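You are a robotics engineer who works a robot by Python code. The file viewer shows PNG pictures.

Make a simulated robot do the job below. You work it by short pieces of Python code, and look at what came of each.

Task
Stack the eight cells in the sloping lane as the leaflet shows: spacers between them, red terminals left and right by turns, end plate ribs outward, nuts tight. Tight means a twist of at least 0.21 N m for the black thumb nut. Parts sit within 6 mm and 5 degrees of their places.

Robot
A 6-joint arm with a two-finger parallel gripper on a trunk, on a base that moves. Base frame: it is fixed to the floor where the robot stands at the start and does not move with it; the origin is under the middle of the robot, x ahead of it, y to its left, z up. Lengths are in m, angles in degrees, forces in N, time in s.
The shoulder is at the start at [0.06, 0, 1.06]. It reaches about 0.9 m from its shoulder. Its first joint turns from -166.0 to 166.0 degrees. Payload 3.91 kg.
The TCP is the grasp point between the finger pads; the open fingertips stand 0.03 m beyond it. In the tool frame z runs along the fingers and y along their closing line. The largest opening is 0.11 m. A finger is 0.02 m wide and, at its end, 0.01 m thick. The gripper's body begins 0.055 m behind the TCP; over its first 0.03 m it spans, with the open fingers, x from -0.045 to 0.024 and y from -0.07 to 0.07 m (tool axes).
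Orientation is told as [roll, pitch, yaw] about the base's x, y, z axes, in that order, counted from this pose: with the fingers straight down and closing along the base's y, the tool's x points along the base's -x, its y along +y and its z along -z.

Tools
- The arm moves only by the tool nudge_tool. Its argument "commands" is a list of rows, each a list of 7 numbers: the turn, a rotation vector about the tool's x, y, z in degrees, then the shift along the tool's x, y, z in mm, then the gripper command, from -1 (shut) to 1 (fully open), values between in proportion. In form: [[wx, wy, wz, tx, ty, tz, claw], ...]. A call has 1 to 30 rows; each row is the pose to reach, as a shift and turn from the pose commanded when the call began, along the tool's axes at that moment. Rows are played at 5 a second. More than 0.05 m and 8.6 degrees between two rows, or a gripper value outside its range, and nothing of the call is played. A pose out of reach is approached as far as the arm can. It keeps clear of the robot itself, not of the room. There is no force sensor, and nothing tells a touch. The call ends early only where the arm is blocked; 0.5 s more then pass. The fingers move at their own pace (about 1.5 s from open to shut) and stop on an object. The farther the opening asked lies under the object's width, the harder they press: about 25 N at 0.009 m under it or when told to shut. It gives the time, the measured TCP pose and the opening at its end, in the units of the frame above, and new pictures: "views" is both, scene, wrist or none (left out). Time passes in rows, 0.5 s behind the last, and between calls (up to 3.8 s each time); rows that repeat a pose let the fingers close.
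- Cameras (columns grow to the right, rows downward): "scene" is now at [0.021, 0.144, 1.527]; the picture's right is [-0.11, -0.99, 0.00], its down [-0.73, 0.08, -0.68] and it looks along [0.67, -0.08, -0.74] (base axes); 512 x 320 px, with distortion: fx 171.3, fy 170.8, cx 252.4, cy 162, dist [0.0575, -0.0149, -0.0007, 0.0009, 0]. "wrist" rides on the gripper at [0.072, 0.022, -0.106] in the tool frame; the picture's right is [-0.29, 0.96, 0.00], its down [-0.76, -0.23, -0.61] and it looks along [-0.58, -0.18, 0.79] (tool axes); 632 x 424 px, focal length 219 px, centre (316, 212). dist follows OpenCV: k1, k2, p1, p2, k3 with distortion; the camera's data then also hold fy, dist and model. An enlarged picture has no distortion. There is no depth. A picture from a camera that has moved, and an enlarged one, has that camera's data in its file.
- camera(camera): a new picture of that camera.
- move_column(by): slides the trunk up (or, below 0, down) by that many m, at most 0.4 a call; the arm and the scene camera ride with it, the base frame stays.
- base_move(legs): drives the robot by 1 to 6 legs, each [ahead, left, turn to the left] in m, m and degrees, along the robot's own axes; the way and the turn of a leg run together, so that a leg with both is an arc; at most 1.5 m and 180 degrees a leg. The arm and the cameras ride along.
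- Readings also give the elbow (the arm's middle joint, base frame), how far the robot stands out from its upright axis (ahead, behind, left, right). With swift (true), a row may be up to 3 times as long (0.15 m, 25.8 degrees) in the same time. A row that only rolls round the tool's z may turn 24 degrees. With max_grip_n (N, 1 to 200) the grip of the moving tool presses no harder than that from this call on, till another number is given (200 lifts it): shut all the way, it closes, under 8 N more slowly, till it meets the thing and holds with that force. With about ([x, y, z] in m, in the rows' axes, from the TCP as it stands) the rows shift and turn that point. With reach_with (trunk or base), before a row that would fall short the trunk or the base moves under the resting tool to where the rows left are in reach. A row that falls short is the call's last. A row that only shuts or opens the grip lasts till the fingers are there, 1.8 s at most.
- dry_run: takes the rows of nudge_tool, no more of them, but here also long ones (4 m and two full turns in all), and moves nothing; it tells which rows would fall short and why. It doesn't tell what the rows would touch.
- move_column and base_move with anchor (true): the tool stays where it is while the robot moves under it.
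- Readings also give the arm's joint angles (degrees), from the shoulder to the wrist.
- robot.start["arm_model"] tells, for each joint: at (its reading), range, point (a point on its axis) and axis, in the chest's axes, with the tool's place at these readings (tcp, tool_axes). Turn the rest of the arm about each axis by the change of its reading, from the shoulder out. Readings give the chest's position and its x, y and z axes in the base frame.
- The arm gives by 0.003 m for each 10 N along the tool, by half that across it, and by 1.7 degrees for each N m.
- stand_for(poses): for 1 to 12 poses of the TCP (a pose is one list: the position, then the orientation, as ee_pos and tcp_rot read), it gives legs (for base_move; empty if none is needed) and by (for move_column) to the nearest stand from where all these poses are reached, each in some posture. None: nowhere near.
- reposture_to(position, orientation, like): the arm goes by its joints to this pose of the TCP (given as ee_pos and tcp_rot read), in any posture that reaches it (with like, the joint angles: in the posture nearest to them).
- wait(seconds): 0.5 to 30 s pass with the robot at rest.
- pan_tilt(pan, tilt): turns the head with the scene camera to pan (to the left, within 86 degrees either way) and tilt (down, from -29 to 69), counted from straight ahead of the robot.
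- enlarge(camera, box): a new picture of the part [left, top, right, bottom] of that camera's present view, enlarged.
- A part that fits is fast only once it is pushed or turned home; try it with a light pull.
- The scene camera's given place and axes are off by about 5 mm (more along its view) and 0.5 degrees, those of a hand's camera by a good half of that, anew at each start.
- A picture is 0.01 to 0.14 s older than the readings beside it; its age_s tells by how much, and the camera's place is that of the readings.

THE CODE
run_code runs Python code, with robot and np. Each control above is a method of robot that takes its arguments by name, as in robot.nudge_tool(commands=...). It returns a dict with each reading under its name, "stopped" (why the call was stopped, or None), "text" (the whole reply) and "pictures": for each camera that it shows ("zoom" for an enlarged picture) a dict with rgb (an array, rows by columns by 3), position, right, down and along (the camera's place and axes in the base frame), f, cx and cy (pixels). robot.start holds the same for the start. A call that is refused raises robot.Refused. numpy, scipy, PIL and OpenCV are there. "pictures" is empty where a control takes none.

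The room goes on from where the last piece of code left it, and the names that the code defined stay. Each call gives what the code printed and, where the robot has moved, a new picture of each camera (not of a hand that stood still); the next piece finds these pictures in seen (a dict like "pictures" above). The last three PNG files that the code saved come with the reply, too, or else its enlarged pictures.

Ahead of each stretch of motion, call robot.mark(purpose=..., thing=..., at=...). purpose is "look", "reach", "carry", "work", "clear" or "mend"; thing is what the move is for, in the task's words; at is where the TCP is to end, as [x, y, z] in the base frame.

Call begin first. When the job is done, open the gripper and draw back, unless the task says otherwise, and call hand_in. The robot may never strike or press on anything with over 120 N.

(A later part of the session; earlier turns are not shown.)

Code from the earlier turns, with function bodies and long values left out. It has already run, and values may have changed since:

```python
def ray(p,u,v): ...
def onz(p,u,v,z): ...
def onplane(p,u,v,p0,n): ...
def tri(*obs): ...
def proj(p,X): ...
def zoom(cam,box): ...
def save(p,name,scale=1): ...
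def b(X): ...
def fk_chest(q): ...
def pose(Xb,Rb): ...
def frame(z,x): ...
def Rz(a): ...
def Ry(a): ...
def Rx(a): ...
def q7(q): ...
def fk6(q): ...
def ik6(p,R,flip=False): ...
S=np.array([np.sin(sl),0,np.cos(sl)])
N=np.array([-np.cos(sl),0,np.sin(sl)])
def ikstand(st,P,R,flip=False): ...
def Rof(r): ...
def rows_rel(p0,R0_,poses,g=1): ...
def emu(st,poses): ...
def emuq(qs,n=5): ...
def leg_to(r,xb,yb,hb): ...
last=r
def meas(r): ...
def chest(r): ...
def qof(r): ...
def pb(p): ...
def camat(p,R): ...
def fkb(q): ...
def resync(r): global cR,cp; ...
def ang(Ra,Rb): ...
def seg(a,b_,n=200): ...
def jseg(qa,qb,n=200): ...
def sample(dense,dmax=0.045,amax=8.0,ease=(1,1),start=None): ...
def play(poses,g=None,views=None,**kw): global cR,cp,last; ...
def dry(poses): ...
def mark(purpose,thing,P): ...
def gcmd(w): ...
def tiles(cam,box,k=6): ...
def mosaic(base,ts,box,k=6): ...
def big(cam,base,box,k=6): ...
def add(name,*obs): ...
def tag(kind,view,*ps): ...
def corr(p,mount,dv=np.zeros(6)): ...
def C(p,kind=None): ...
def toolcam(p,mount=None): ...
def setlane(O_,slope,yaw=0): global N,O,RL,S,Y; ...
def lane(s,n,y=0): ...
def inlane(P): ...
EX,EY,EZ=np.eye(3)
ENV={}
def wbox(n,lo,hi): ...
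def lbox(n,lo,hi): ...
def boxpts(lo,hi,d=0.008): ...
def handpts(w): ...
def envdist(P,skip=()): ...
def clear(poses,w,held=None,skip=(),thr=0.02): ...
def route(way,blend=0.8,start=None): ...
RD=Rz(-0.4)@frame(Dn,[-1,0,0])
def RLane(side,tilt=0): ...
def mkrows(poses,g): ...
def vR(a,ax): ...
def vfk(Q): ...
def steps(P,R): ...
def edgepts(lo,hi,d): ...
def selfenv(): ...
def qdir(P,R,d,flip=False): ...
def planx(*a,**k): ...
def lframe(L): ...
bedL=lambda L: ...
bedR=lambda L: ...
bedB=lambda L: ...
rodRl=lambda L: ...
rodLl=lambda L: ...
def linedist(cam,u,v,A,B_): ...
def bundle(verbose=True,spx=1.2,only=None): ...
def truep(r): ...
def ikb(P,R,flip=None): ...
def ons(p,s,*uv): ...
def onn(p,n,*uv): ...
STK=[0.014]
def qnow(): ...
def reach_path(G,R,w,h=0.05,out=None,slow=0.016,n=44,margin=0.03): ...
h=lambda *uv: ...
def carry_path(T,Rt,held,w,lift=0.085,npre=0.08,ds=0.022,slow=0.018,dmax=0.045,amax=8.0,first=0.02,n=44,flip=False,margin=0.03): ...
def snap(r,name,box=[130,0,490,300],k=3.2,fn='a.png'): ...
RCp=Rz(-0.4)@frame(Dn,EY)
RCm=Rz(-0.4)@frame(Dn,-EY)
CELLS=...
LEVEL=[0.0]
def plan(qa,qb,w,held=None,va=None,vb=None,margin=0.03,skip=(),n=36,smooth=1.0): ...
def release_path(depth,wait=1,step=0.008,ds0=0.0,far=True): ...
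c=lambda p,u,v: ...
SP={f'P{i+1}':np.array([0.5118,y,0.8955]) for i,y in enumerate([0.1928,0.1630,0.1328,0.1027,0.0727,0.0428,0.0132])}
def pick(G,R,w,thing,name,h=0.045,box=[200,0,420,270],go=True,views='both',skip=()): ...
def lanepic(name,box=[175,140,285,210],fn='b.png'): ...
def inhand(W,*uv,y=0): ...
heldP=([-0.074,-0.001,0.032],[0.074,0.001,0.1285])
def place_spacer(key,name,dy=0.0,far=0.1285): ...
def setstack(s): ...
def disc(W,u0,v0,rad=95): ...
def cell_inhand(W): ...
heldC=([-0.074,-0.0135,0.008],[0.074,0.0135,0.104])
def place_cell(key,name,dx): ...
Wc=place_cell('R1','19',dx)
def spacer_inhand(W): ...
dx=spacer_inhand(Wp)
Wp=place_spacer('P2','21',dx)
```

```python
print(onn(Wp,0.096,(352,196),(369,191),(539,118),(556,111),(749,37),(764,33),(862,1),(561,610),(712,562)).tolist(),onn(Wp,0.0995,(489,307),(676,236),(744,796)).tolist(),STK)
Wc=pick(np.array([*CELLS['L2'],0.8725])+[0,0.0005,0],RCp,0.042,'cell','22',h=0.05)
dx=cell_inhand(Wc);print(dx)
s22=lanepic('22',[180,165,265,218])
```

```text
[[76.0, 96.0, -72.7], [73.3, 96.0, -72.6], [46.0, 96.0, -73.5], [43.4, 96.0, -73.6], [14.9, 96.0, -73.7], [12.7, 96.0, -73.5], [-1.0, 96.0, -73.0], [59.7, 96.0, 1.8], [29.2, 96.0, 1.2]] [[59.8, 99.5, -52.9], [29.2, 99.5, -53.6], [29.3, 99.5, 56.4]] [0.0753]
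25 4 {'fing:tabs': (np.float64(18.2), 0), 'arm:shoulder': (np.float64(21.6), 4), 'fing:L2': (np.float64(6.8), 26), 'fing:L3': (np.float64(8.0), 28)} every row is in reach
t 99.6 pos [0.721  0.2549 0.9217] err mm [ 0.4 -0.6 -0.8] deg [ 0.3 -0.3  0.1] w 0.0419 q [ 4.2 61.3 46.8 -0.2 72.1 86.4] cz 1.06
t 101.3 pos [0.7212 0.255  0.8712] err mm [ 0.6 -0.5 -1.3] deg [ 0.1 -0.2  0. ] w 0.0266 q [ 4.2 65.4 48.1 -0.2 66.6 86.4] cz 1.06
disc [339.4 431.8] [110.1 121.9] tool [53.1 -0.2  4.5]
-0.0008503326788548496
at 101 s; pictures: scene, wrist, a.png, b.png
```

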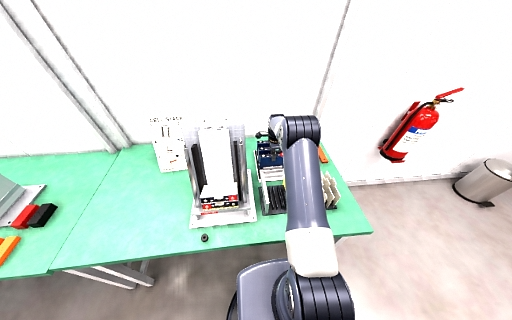

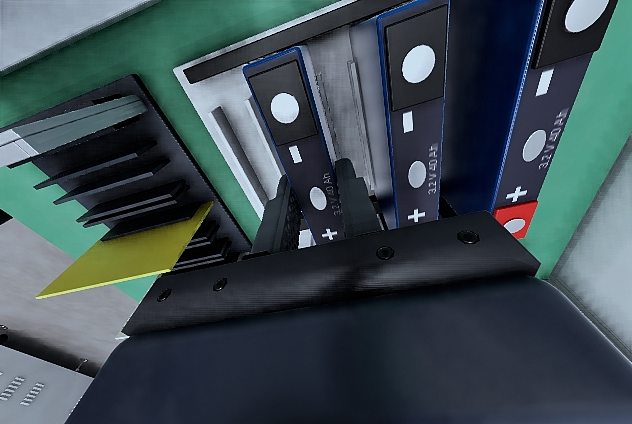

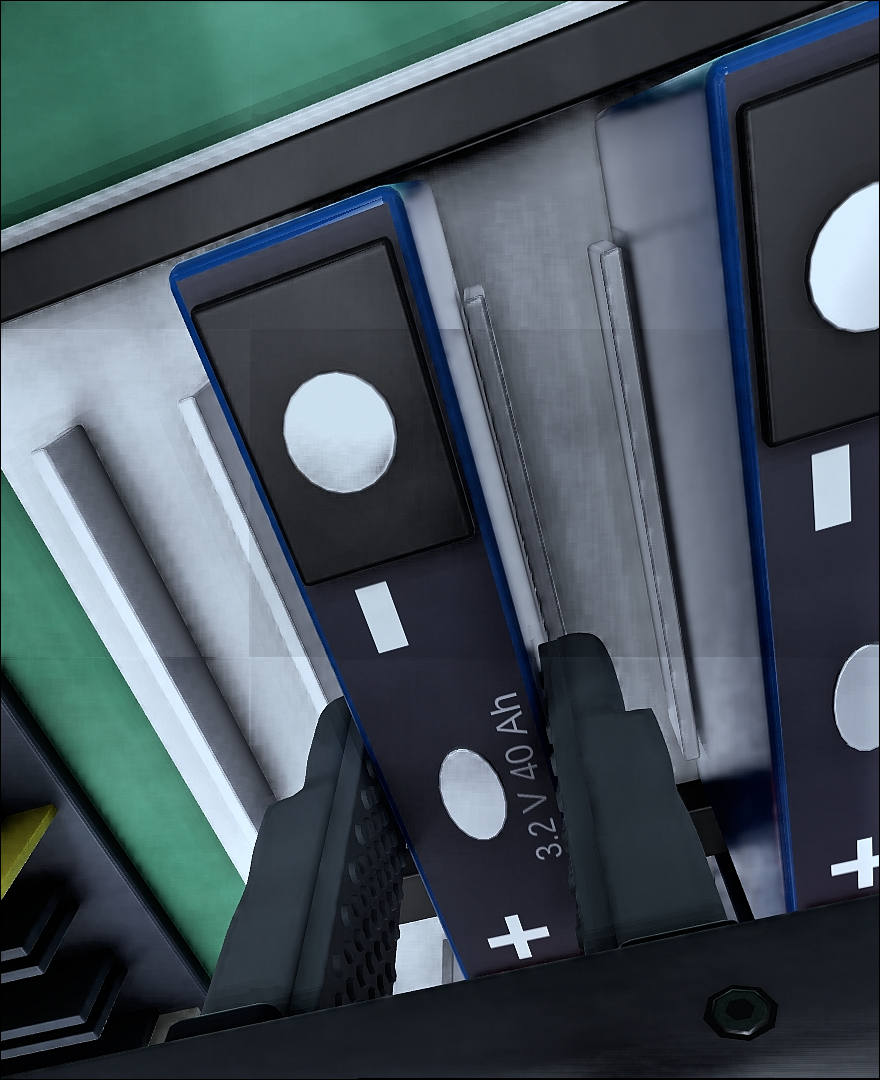

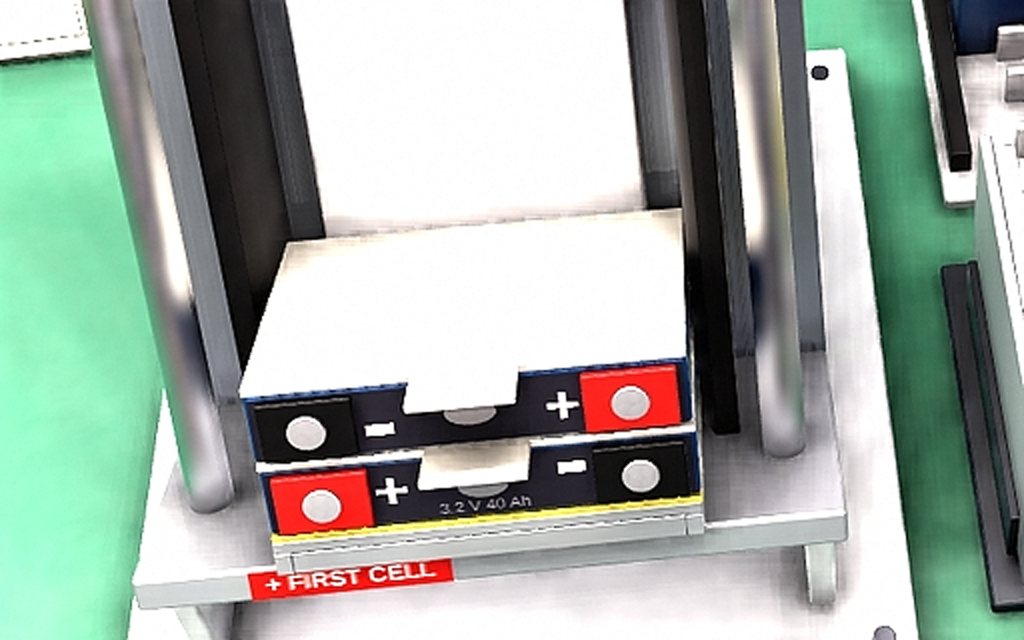

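```python
YB=-0.0007
def place_cell(key,name,dx):
    ENV.pop(key,None);LEVEL[0]=6
    Rt=RLane(-1,9.3);T=lane(STK[0]+0.0324,0.1064,dx+YB)
    p1,p2=carry_path(T,Rt,heldC,0.027,lift=0.09,npre=0.08,ds=0.02,slow=0.017);LEVEL[0]=0
    cl=clear(p1+p2,0.027,heldC,thr=0.02);d=dry(p1+p2);print(len(p1),len(p2),{k:(float(v[0]),v[1]) for k,v in cl.items()},d,'tilt',round(max(abs(R[2,0]) for p,R in p1),2))
    assert d.startswith('every') and all(v[0]>-1.2 for v in cl.values()) and all(v[1]>=len(p1)-1 or v[1]<3 or v[0]>15 for v in cl.values())
    mark('carry','cell',T)
    if len(p1+p2)>30:
        k=min(len(p1),30);play(p1[:k],-1);p1=p1[k:]
    r=play(p1+p2,-1,views='wrist');tp=1000*inlane(truep(r));print(tp,1000*inlane(T))
    snap(r,'W'+name+'x',[200,0,420,270],3,'c.png')
    if np.abs(tp.mean(0)-1000*inlane(T)).max()>3.5 or r['width']<0.025: raise RuntimeError('check')
    out=release_path(0.023,wait=2,far=False)
    out=out[:-1]+[(out[-2][0]+0.010*N+0.002*S,Rt),(out[-2][0]+0.017*N+0.004*S,Rt)]
    mark('clear','cell',out[-1][0])
    r=play(out,gcmd(0.032),views='wrist')
    setstack(STK[0]+0.0272)
    return snap(r,'W'+name,[200,0,420,270],4)
def place_spacer(key,name,dy=0.0,far=0.1285):
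    ENV.pop(key,None);ENV.pop(key+'tab',None);LEVEL[0]=0
    Rt=RLane(-1,2.0);T=lane(STK[0]+0.0072,far+0.0008,dy+YB)
    p1,p2=carry_path(T,Rt,heldP,0.002,lift=0.085,npre=0.075,ds=0.018)
    cl=clear(p1+p2,0.002,heldP,thr=0.02);d=dry(p1+p2);print(len(p1),len(p2),{k:(float(v[0]),v[1]) for k,v in cl.items()},d)
    assert d.startswith('every') and all(v[0]>-1 for v in cl.values()) and all(v[1]>=len(p1)-1 or v[1]<3 or v[0]>15 for v in cl.values())
    mark('carry','spacer',T)
    if len(p1+p2)>30: play(p1,-1);p1=[]
    r=play(p1+p2,-1);tp=1000*inlane(truep(r));print(tp,1000*inlane(T))
    if np.abs(tp.mean(0)-1000*inlane(T)).max()>3.5: raise RuntimeError('check')
    out=[(T,Rt)]*2+[(T+0.005*N,Rt),(T+0.014*N,Rt),(T+0.024*N+0.001*S,Rt),(T+0.030*N+0.002*S,Rt)]
    mark('clear','spacer',out[-1][0])
    r=play(out,gcmd(0.0135),views='wrist')
    setstack(STK[0]+0.003);lbox('tabs',[0.04,0,-0.019],[STK[0],0.115,0.019])
    return snap(r,'W'+name,[200,0,420,270],4)
setstack(0.0766)
Wc=place_cell('L2','23',dx)
```

```text
29 6 {'fing:L3': (15.8, 0), 'held:bench': (5.8, 0), 'held:stack': (2.3, 34), 'held:termL': (3.3, 34), 'held:termR': (3.3, 34), 'held:tabs': (3.6, 34), 'held:guideL': (2.8, 32), 'held:guideR': (-0.4, 33), 'fing:tabs': (5.3, 34), 'fing:stack': (4.4, 34), 'held:bed': (1.6, 34), 'held:back': (16.6, 34)} every row is in reach tilt 0.13
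t 107.7 pos [0.4021 0.5327 1.0083] err mm [-0.9  1.  -0.2] deg [-1.29  0.17 -0.13] w 0.0266 q [-61.7  19.  124.7 -87.8  46.8  43.8] cz 1.06
t 110.0 pos [0.4675 0.5323 0.9587] err mm [-0.3  1.   1.1] deg [-0.39 -0.25 -0.04] w 0.0266 q [ -50.6   32.   120.1 -107.7   42.5   57.7] cz 1.06
[[109.9214 107.1397  -0.5892]
 [109.7327 107.7064  -1.2189]
 [109.9007 106.0456  -0.1583]] [109.     106.4     -1.5503]
t 113.0 pos [0.4276 0.5305 0.98  ] err mm [ 0.1 -1.1 -0. ] deg [-0.08  0.08 -0.18] w 0.0319 q [-57.2  26.  124.  -99.2  45.4  53.8] cz 1.06
at 113 s; pictures: scene, wrist, c.png, a.png
```

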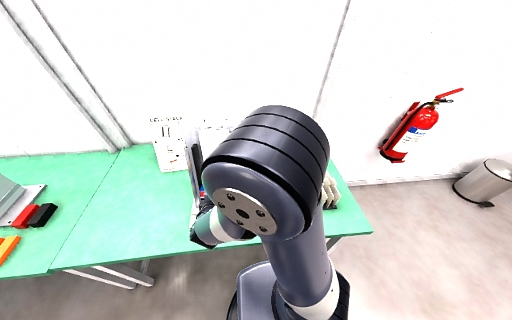

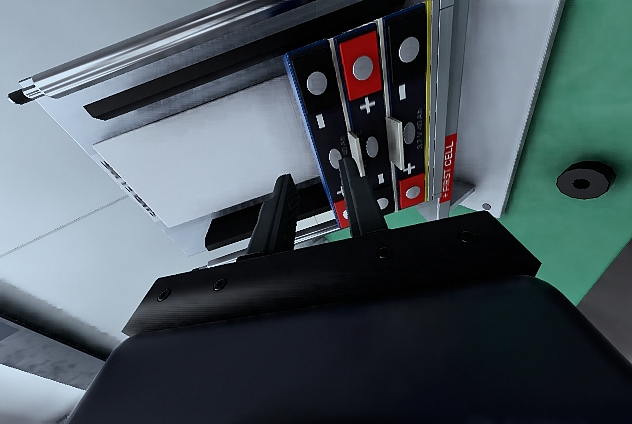

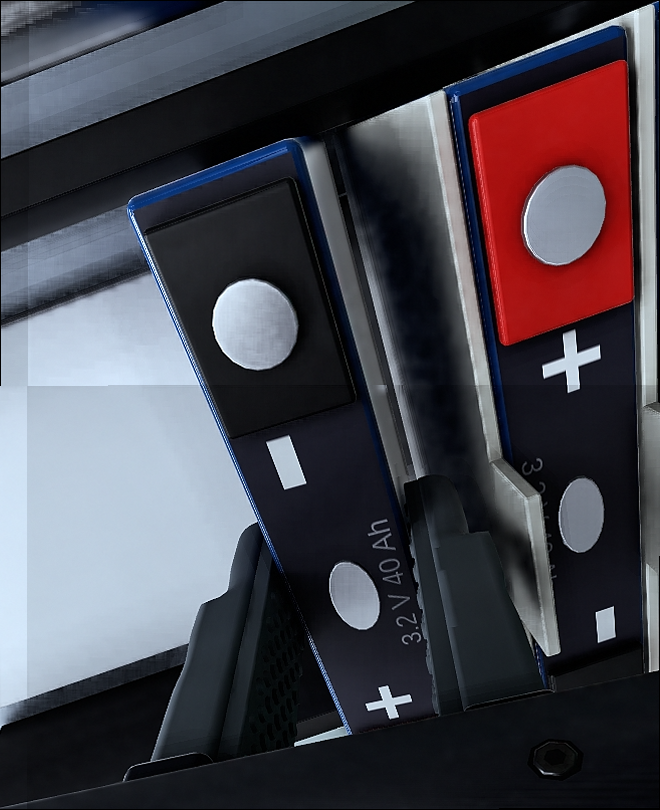

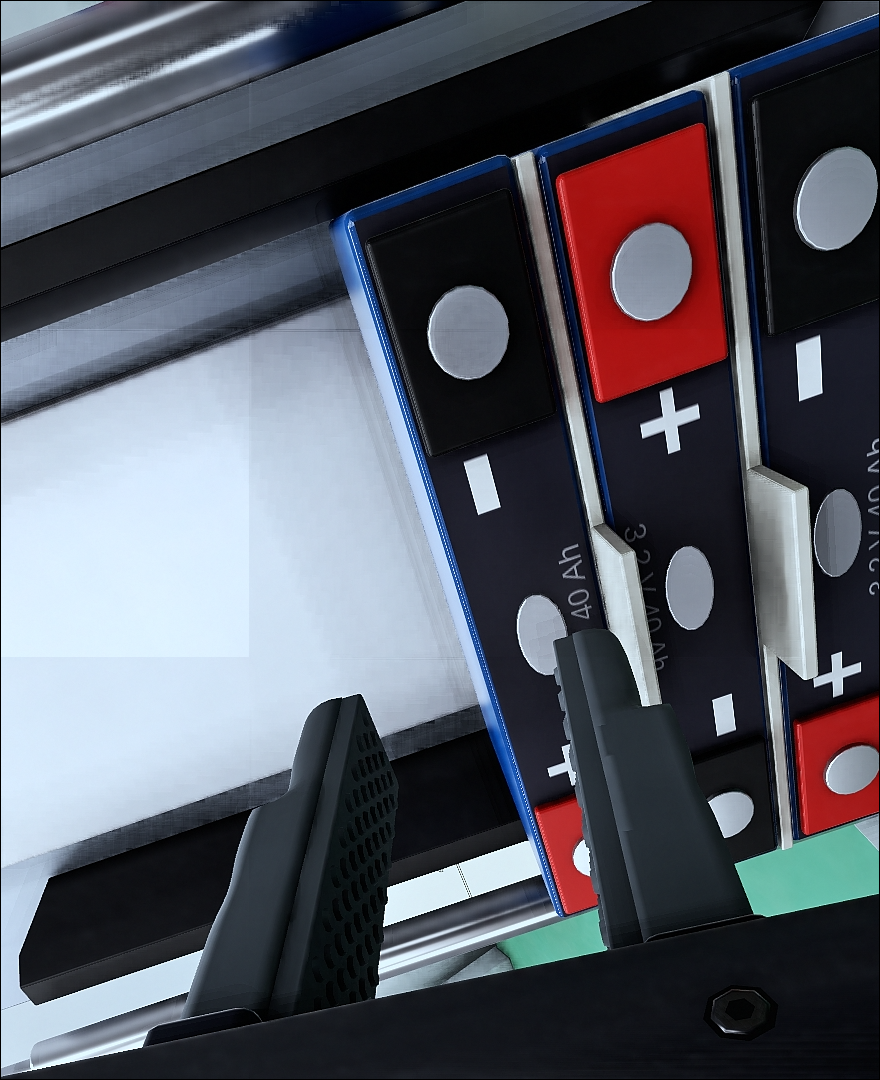

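```python
print(onn(Wc,0.096,(346,214),(563,915),(542,634),(690,588),(838,533)).tolist(),onn(Wc,0.0995,(469,332),(651,271),(835,198)).tolist(),STK)
Wp=pick(SP['P3']+[-0.0008,0.0005,0],RD,0.020,'spacer','24')
dx=spacer_inhand(Wp);print(dx)
s24=lanepic('24',[178,160,268,216])
```

```text
[[101.7, 96.0, -73.1], [101.2, 96.0, 72.7], [89.0, 96.0, 0.7], [58.7, 96.0, 1.8], [28.5, 96.0, 1.1]] [[88.8, 99.5, -53.5], [58.8, 99.5, -52.7], [28.8, 99.5, -53.5]] [0.1038]
15 4 {'fing:tabs': (np.float64(20.5), 0), 'fing:P3tab': (np.float64(8.6), 17), 'fing:P4tab': (np.float64(9.2), 17), 'fing:P3': (np.float64(9.0), 18), 'fing:P4': (np.float64(9.6), 18)} every row is in reach
t 118.2 pos [0.5114 0.1323 0.8968] err mm [ 0.4 -1.   1.3] deg [-0.2  0.1  0. ] w 0.0018 q [ 22.7  40.7  93.    0.2  46.5 -22.3] cz 1.061
corner 313.3 214.9 [73.   0.7 32. ]
-0.0009717565997416633
at 118 s; pictures: scene, wrist, a.png, b.png
```

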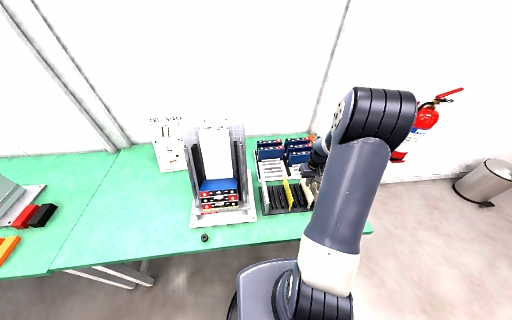

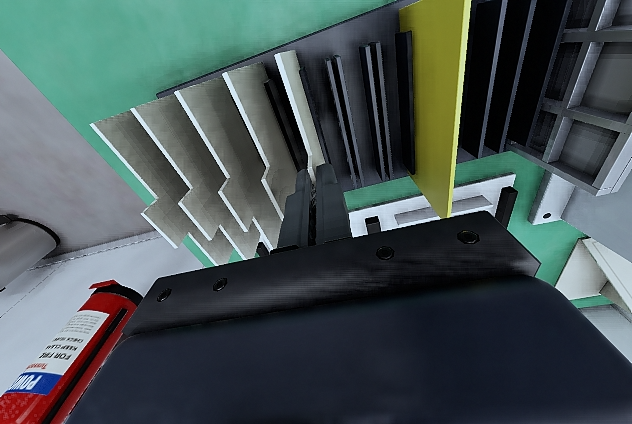

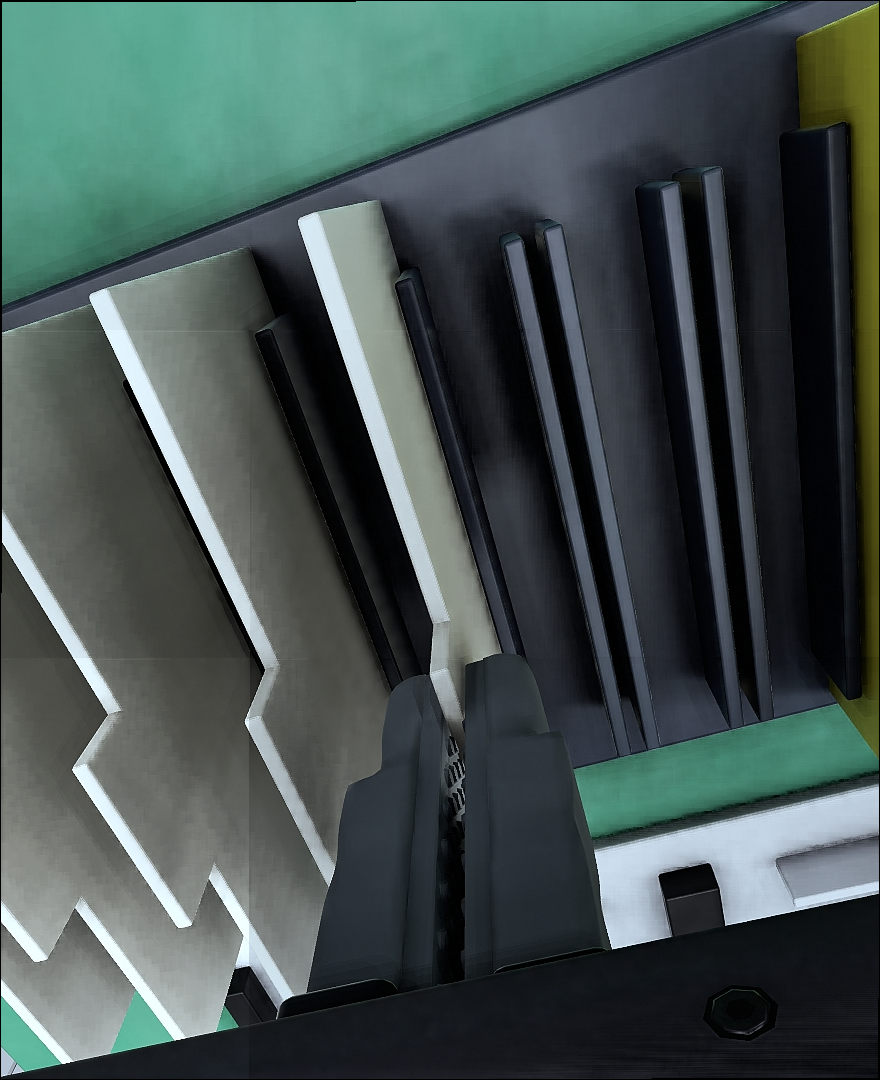

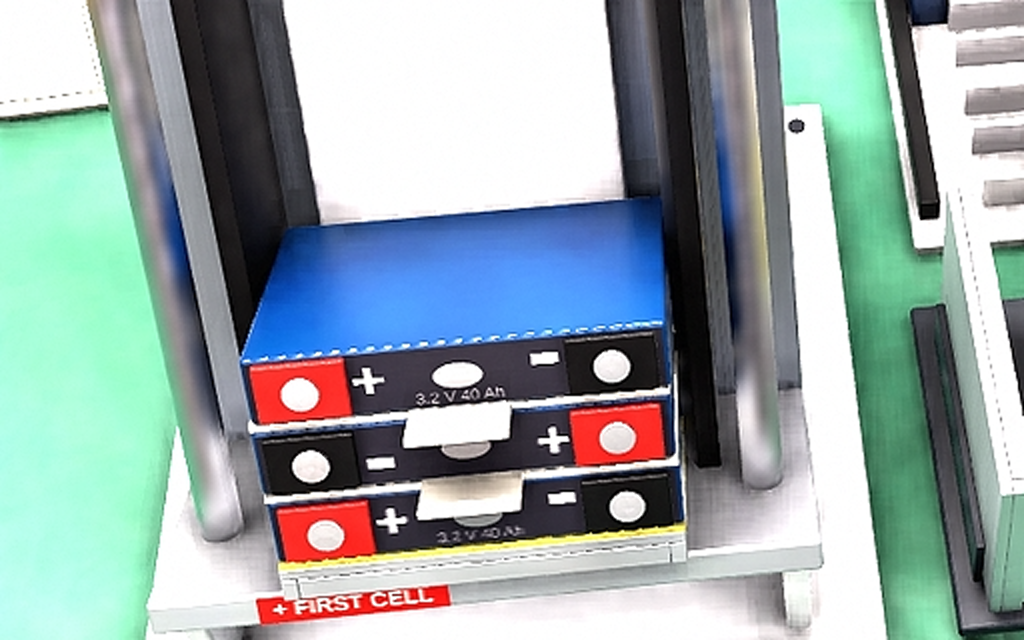

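```python
setstack(0.1035)
Wp=place_spacer('P3','25',dx);save(Wp,'c.png')
Wc=pick(np.array([*CELLS['R2'],0.8725])+[0,0.0003,0],RCm,0.042,'cell','26',h=0.05)
dx=cell_inhand(Wc);print(dx)
s26=lanepic('26',[178,160,268,216])
```

```text
21 5 {'fing:P4': (18.9, 0), 'fing:P4tab': (18.2, 0), 'held:bench': (4.3, 0), 'held:stack': (1.7, 25), 'held:termL': (2.7, 25), 'held:termR': (2.7, 25), 'held:guideL': (2.9, 25), 'held:guideR': (-0.5, 24), 'held:bed': (0.8, 25), 'fing:stack': (3.5, 25), 'held:back': (15.8, 25)} every row is in reach
t 124.2 pos [0.4463 0.5313 0.9689] err mm [-1.3 -0.   0.4] deg [-0.48 -0.07 -0.15] w 0.0018 q [ -56.    33.2  123.5 -110.5   52.7   65.5] cz 1.06
[[110.5609 130.6761  -1.715 ]
 [110.1852 129.9025  -0.622 ]] [110.7    129.3     -1.6718]
t 126.0 pos [0.4208 0.531  0.9834] err mm [-0.3 -0.5  0.9] deg [ 0.02  0.01 -0.33] w 0.014 q [ -60.6   29.4  126.1 -105.3   54.5   63.4] cz 1.06
15 4 {'fing:tabs': (np.float64(19.9), 0), 'fing:R2': (np.float64(6.9), 16), 'fing:R3': (np.float64(9.1), 18)} every row is in reach
t 131.4 pos [0.7207 0.0854 0.8719] err mm [ 1.2 -0.4 -0.6] deg [-0.3  0.1 -0.2] w 0.0266 q [  19.4   71.5   35.2   -0.2   73.4 -109.1] cz 1.06
disc [341.4 427.8] [109.7 122.1] tool [53.5  0.1  4.5]
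-0.0005219295764091261
at 131 s; pictures: scene, wrist, c.png, a.png, b.png
```

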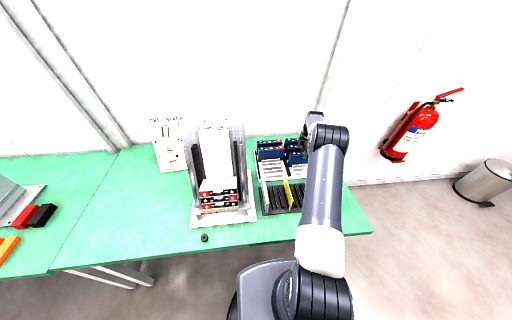

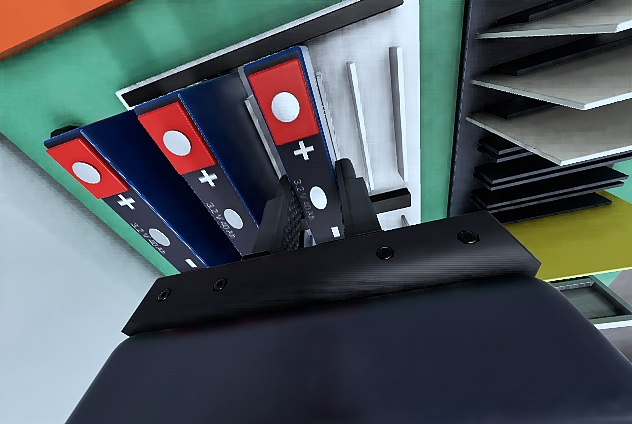

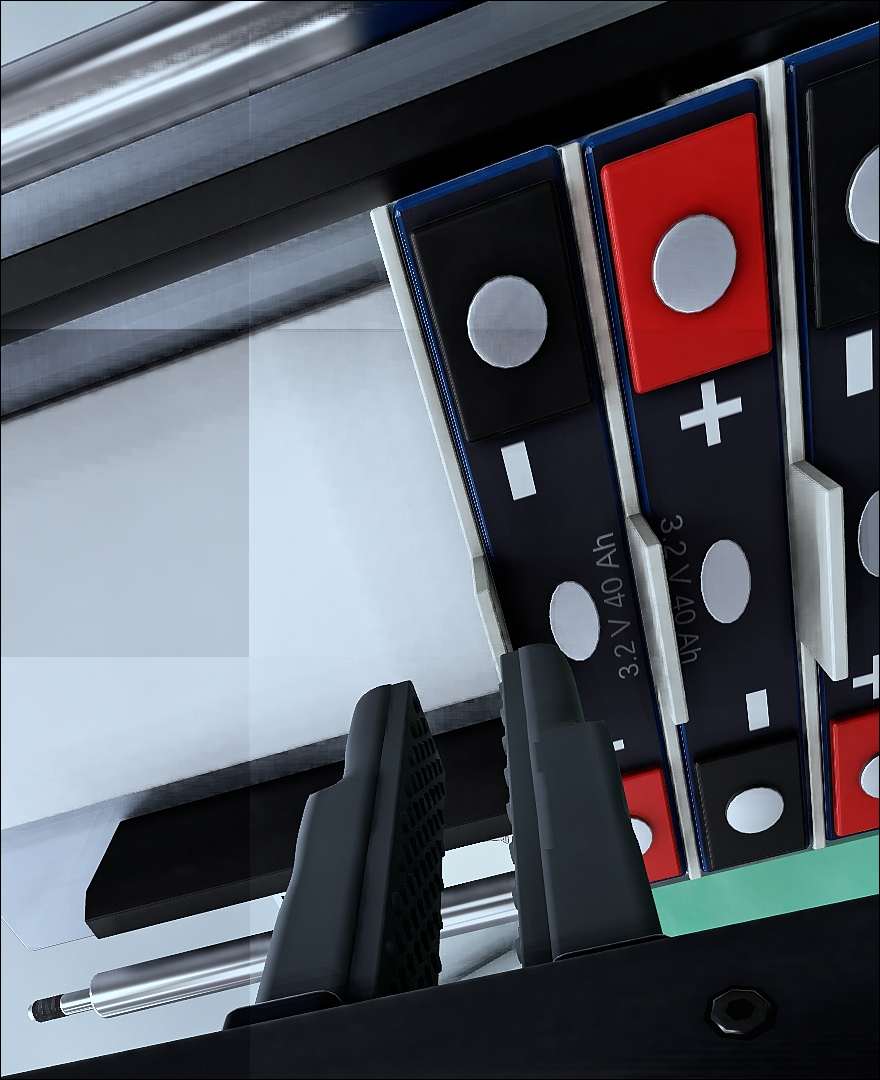

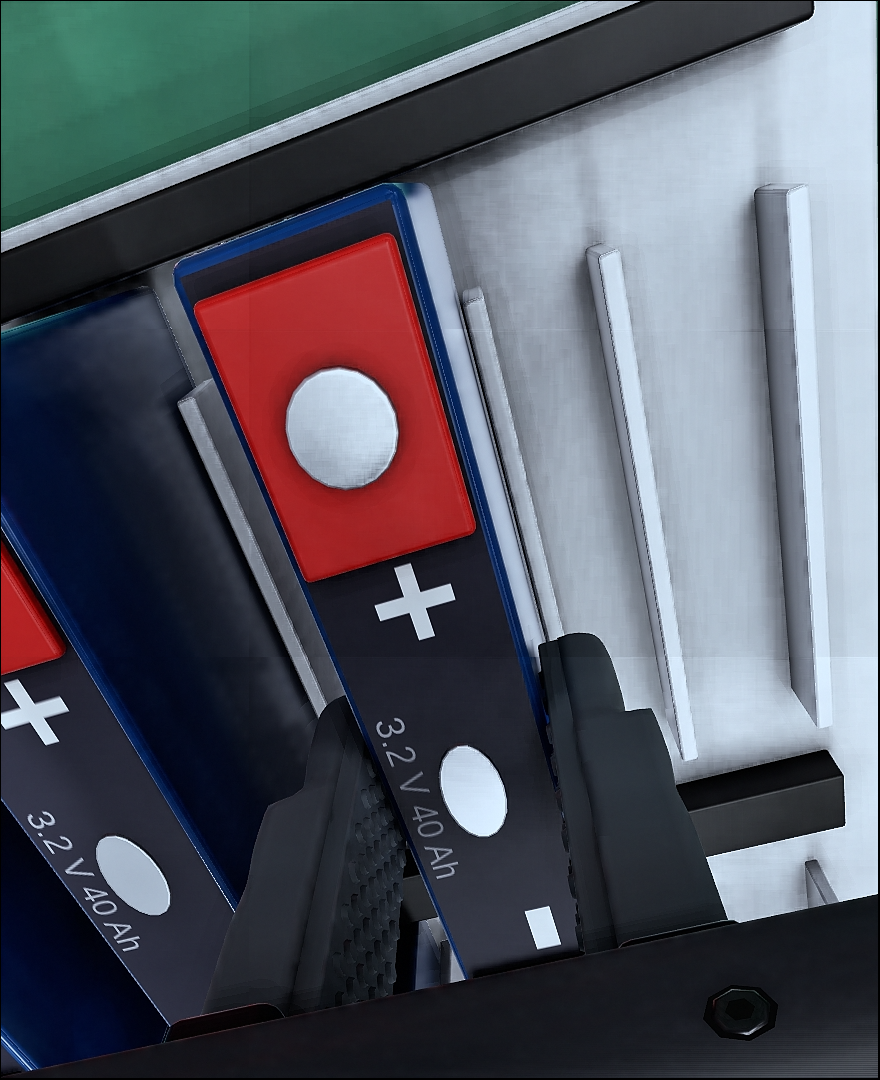

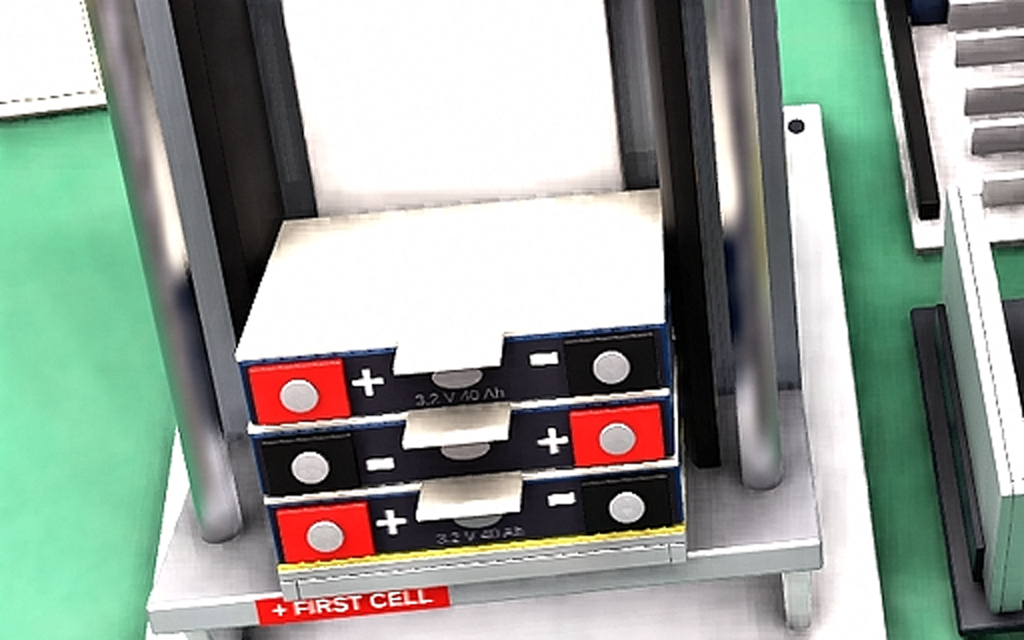

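```python
m=onn(Wp,0.096,(372,211),(388,205),(563,146),(578,141),(574,621),(726,581));print(m.tolist(),STK)
print('rod',onn(Wp,0.0502,(28,1011),(62,1003),(97,995)).tolist())
setstack(0.1057)
Wc=place_cell('R2','27',dx)
```

```text
[[106.5, 96.0, -73.3], [103.8, 96.0, -73.3], [76.2, 96.0, -72.6], [73.9, 96.0, -72.6], [90.4, 96.0, 1.4], [59.8, 96.0, 2.2]] [0.1065]
rod [[300.2, 50.2, 104.4], [287.1, 50.2, 104.6], [273.8, 50.2, 104.8]]
20 6 {'fing:R3': (16.9, 0), 'held:bench': (5.8, 0), 'held:stack': (2.3, 25), 'held:tabs': (1.5, 25), 'held:termL': (3.3, 25), 'held:termR': (3.3, 25), 'held:guideL': (2.4, 23), 'held:guideR': (-0.0, 24), 'fing:tabs': (3.2, 25), 'fing:stack': (4.4, 25), 'held:bed': (1.6, 25), 'held:back': (16.6, 25)} every row is in reach tilt 0.13
t 137.5 pos [0.478  0.5326 0.9832] err mm [-1.7  0.9 -0.9] deg [-0.38 -0.19 -0.13] w 0.0266 q [ -49.    28.1  118.4 -103.2   40.3   49.8] cz 1.059
[[136.5716 107.5696  -0.285 ]
 [137.0728 106.3493  -1.0493]
 [139.0557 107.9123   0.8207]] [138.1    106.4     -1.2219]
t 140.0 pos [0.4382 0.5304 1.0063] err mm [-1.2 -1.5 -0.3] deg [-0.08  0.14  0.09] w 0.0318 q [-55.1  21.7 121.9 -94.1  43.6  44.8] cz 1.059
at 140 s; pictures: scene, wrist, c.png, a.png
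```

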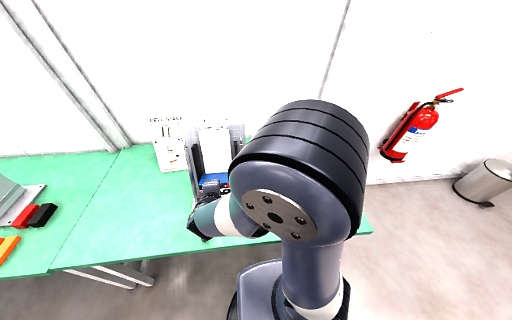

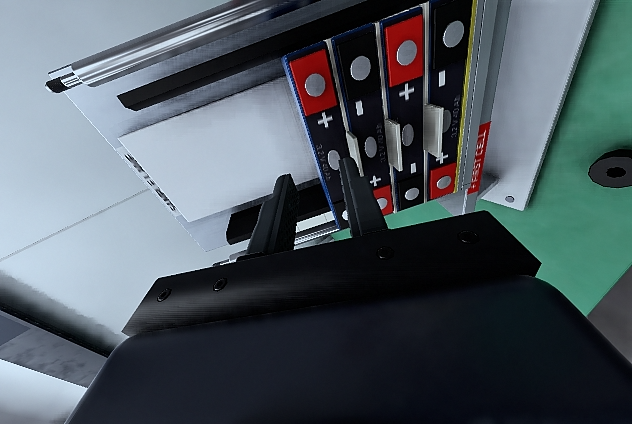

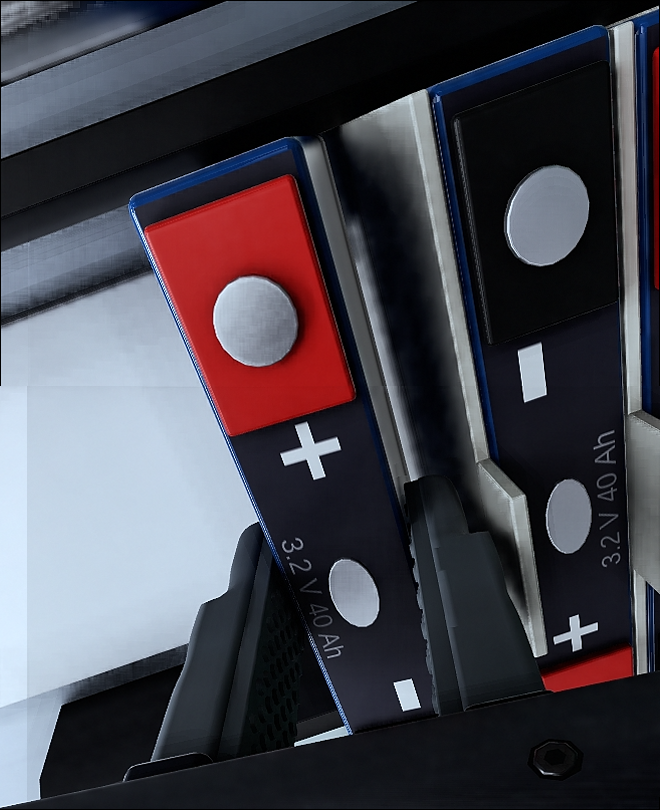

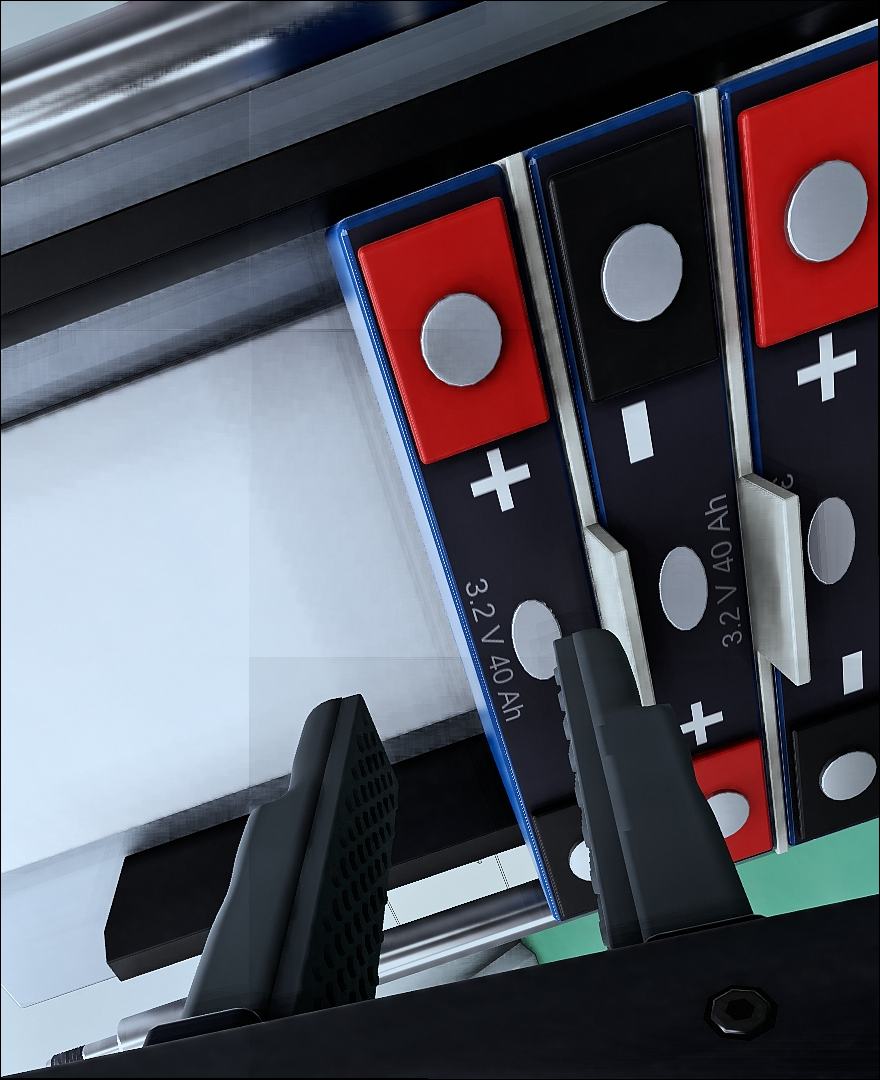

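```python
print(onn(Wc,0.096,(340,223),(559,919),(537,639),(683,588),(831,541)).tolist(),onn(Wc,0.0995,(461,339),(642,272),(827,211)).tolist(),STK)
Wp=pick(SP['P4']+[-0.0005,0.0005,0],RD,0.020,'spacer','28')
dx=spacer_inhand(Wp);print(dx);save(Wp,'c.png')
s28=lanepic('28',[175,152,275,215])
assert abs(dx)<0.003 and 0.001<last['width']<0.0035
setstack(0.1335)
Wp=place_spacer('P4','29',dx)
```

```text
[[131.7, 96.0, -71.6], [131.6, 96.0, 74.0], [119.2, 96.0, 2.1], [89.0, 96.0, 2.2], [58.9, 96.0, 3.2]] [[119.1, 99.5, -52.1], [89.0, 99.5, -52.1], [58.8, 99.5, -51.2]] [0.1329]
15 4 {'fing:tabs': (np.float64(19.0), 0), 'fing:P4tab': (np.float64(8.7), 17), 'fing:P5tab': (np.float64(9.1), 17), 'fing:P4': (np.float64(9.1), 18), 'fing:P5': (np.float64(9.5), 18)} every row is in reach
t 145.5 pos [0.5112 0.1031 0.8968] err mm [-0.1 -0.1  1.3] deg [ 0.   0.3 -0.1] w 0.002 q [ 26.2  42.1  90.4  -0.1  47.8 -25.6] cz 1.06
corner 314.2 217.9 [72.7  0.7 32. ]
-0.001286538659535208
19 5 {'fing:P5': (18.8, 0), 'fing:P5tab': (18.1, 0), 'held:bench': (4.3, 0), 'held:stack': (1.7, 23), 'held:termL': (2.7, 23), 'held:termR': (2.7, 23), 'held:guideL': (3.2, 21), 'held:guideR': (-0.8, 22), 'held:bed': (0.8, 23), 'fing:stack': (3.5, 23), 'held:back': (15.8, 23)} every row is in reach
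t 151.0 pos [0.4599 0.5318 0.9964] err mm [0.1 0.8 0.6] deg [-0.08 -0.12 -0.06] w 0.0021 q [ -53.9   28.3  122.2 -108.3   49.9   58.7] cz 1.061
[[141.2252 129.4815  -1.1687]
 [142.1124 130.105   -1.7983]] [140.7    129.3     -1.9865]
t 153.0 pos [0.4329 0.5314 1.0109] err mm [-0.4  0.2  1. ] deg [-0.09 -0.25 -0.01] w 0.0141 q [ -58.3   24.1  124.7 -102.6   51.5   55.7] cz 1.061
at 153 s; pictures: scene, wrist, c.png, b.png, a.png
```

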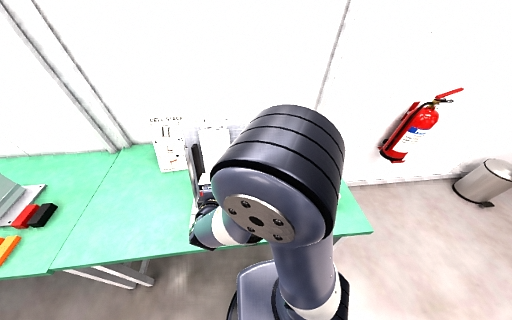

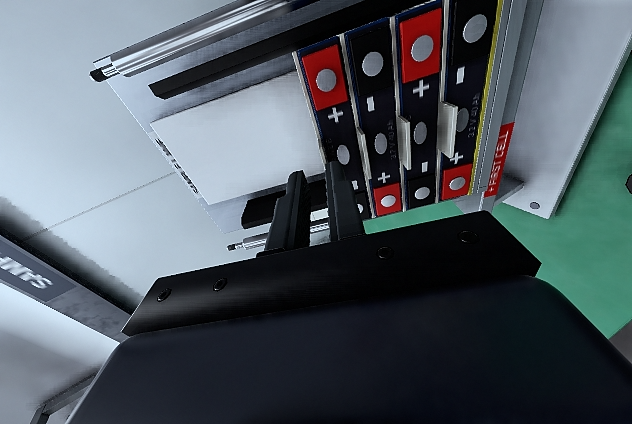

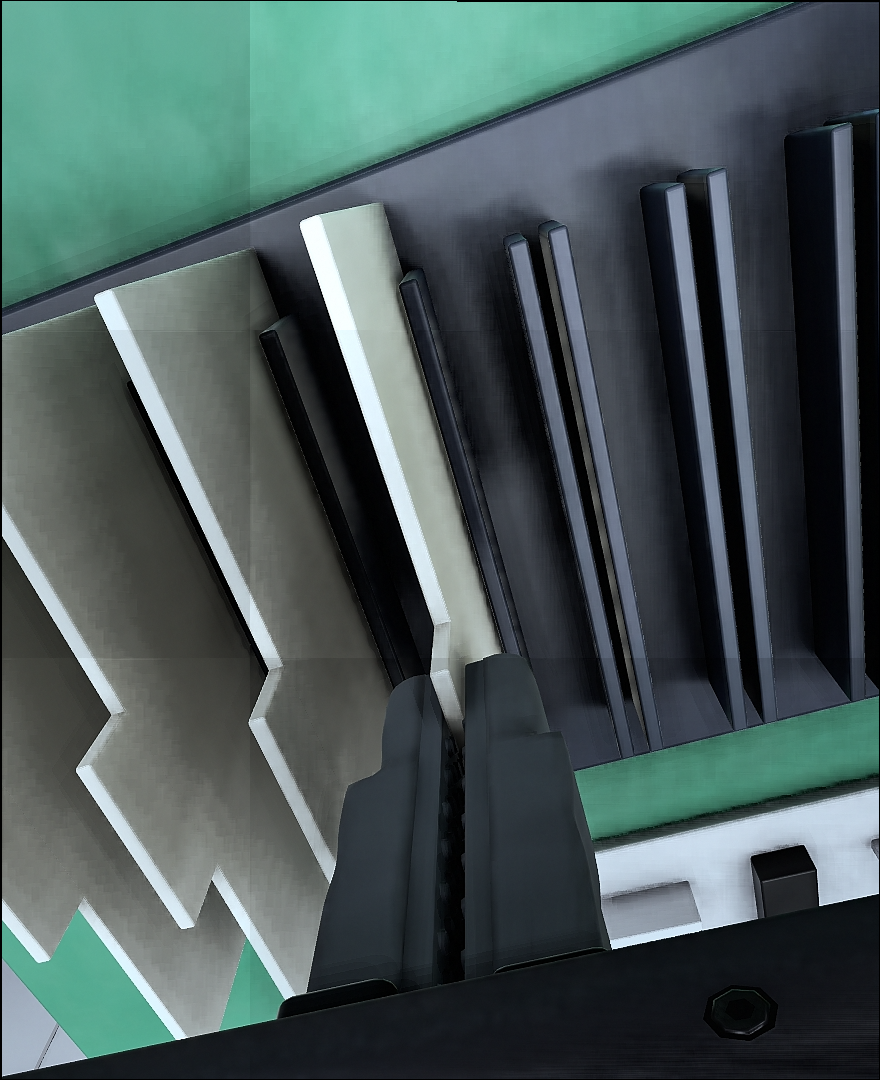

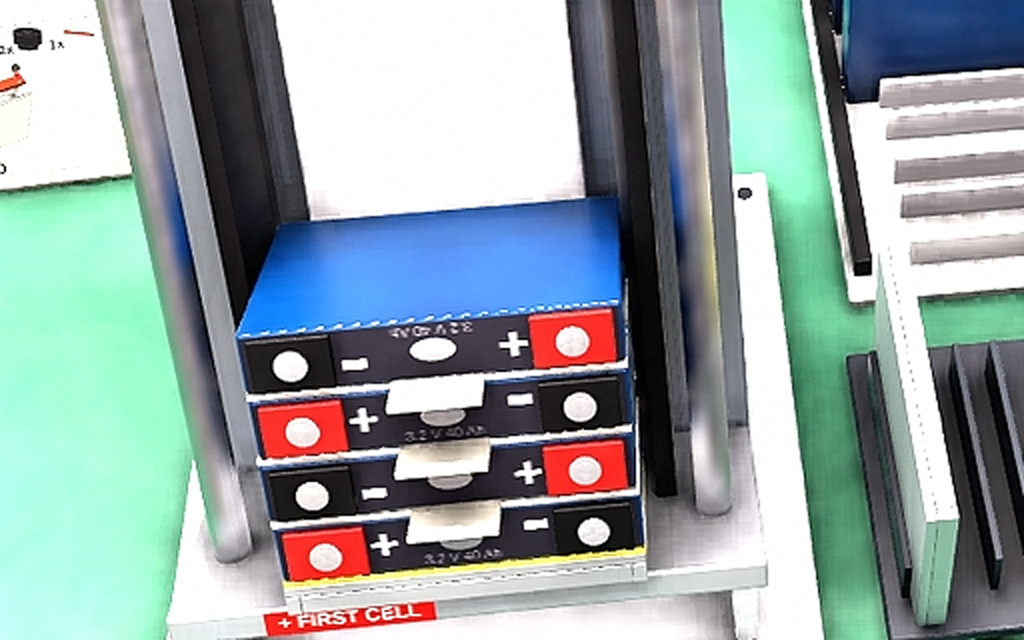

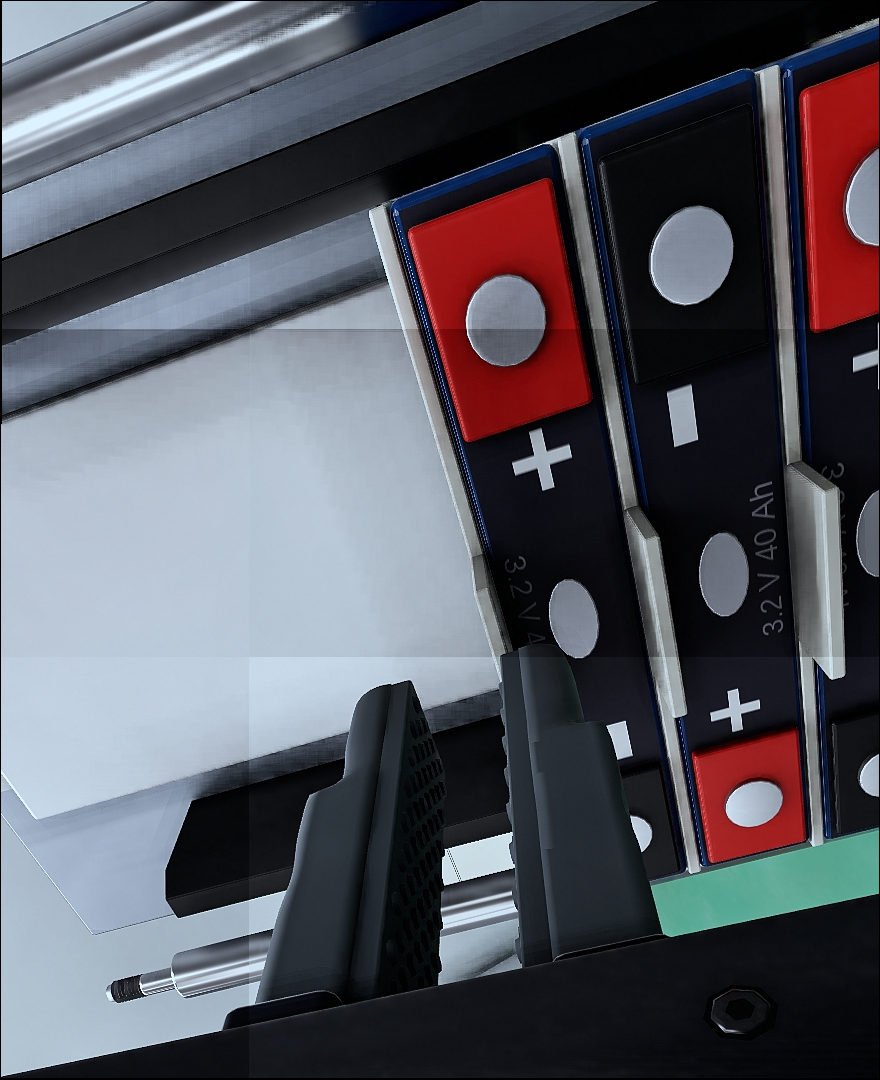

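```python
print(onn(Wp,0.096,(370,210),(386,204),(573,618),(723,574)).tolist(),STK)
G=np.array([*CELLS['L3'],0.8725])+[0,0.0003,0]
print(ikb(G,RCp),ikb(G+[0,0,0.09],RCp))
Wc=pick(G,RCp,0.042,'cell','30',h=0.05)
dx=cell_inhand(Wc);print(dx)
s30=lanepic('30',[175,152,275,215])
```

```text
[[136.2, 96.0, -72.1], [133.6, 96.0, -72.1], [120.2, 96.0, 2.0], [90.0, 96.0, 2.1]] [0.1365]
[ 3.9872 77.251  23.6547  0.0595 79.0884 86.494 ] [ 3.9949 72.0533 18.6528  0.0584 89.2879 86.4967]
26 4 {'fing:tabs': (np.float64(18.0), 0), 'fing:L3': (np.float64(6.4), 27), 'fing:L4': (np.float64(7.6), 29)} every row is in reach
t 159.1 pos [0.7794 0.2537 0.9223] err mm [ 0.4 -1.  -0.2] deg [ 0.2 -0.2 -0.1] w 0.0418 q [ 4.1 73.7 21.7 -0.1 84.7 86.3] cz 1.06
t 161.1 pos [0.7801 0.254  0.8722] err mm [ 1.1 -0.7 -0.3] deg [ 0.1 -0.2 -0.1] w 0.0267 q [ 4.  76.7 24.4 -0.1 79.  86.4] cz 1.06
disc [337.  419.2] [110.4 122.9] tool [54.5 -0.   4.5]
0.00045861645408441093
at 161 s; pictures: scene, wrist, a.png, b.png
```

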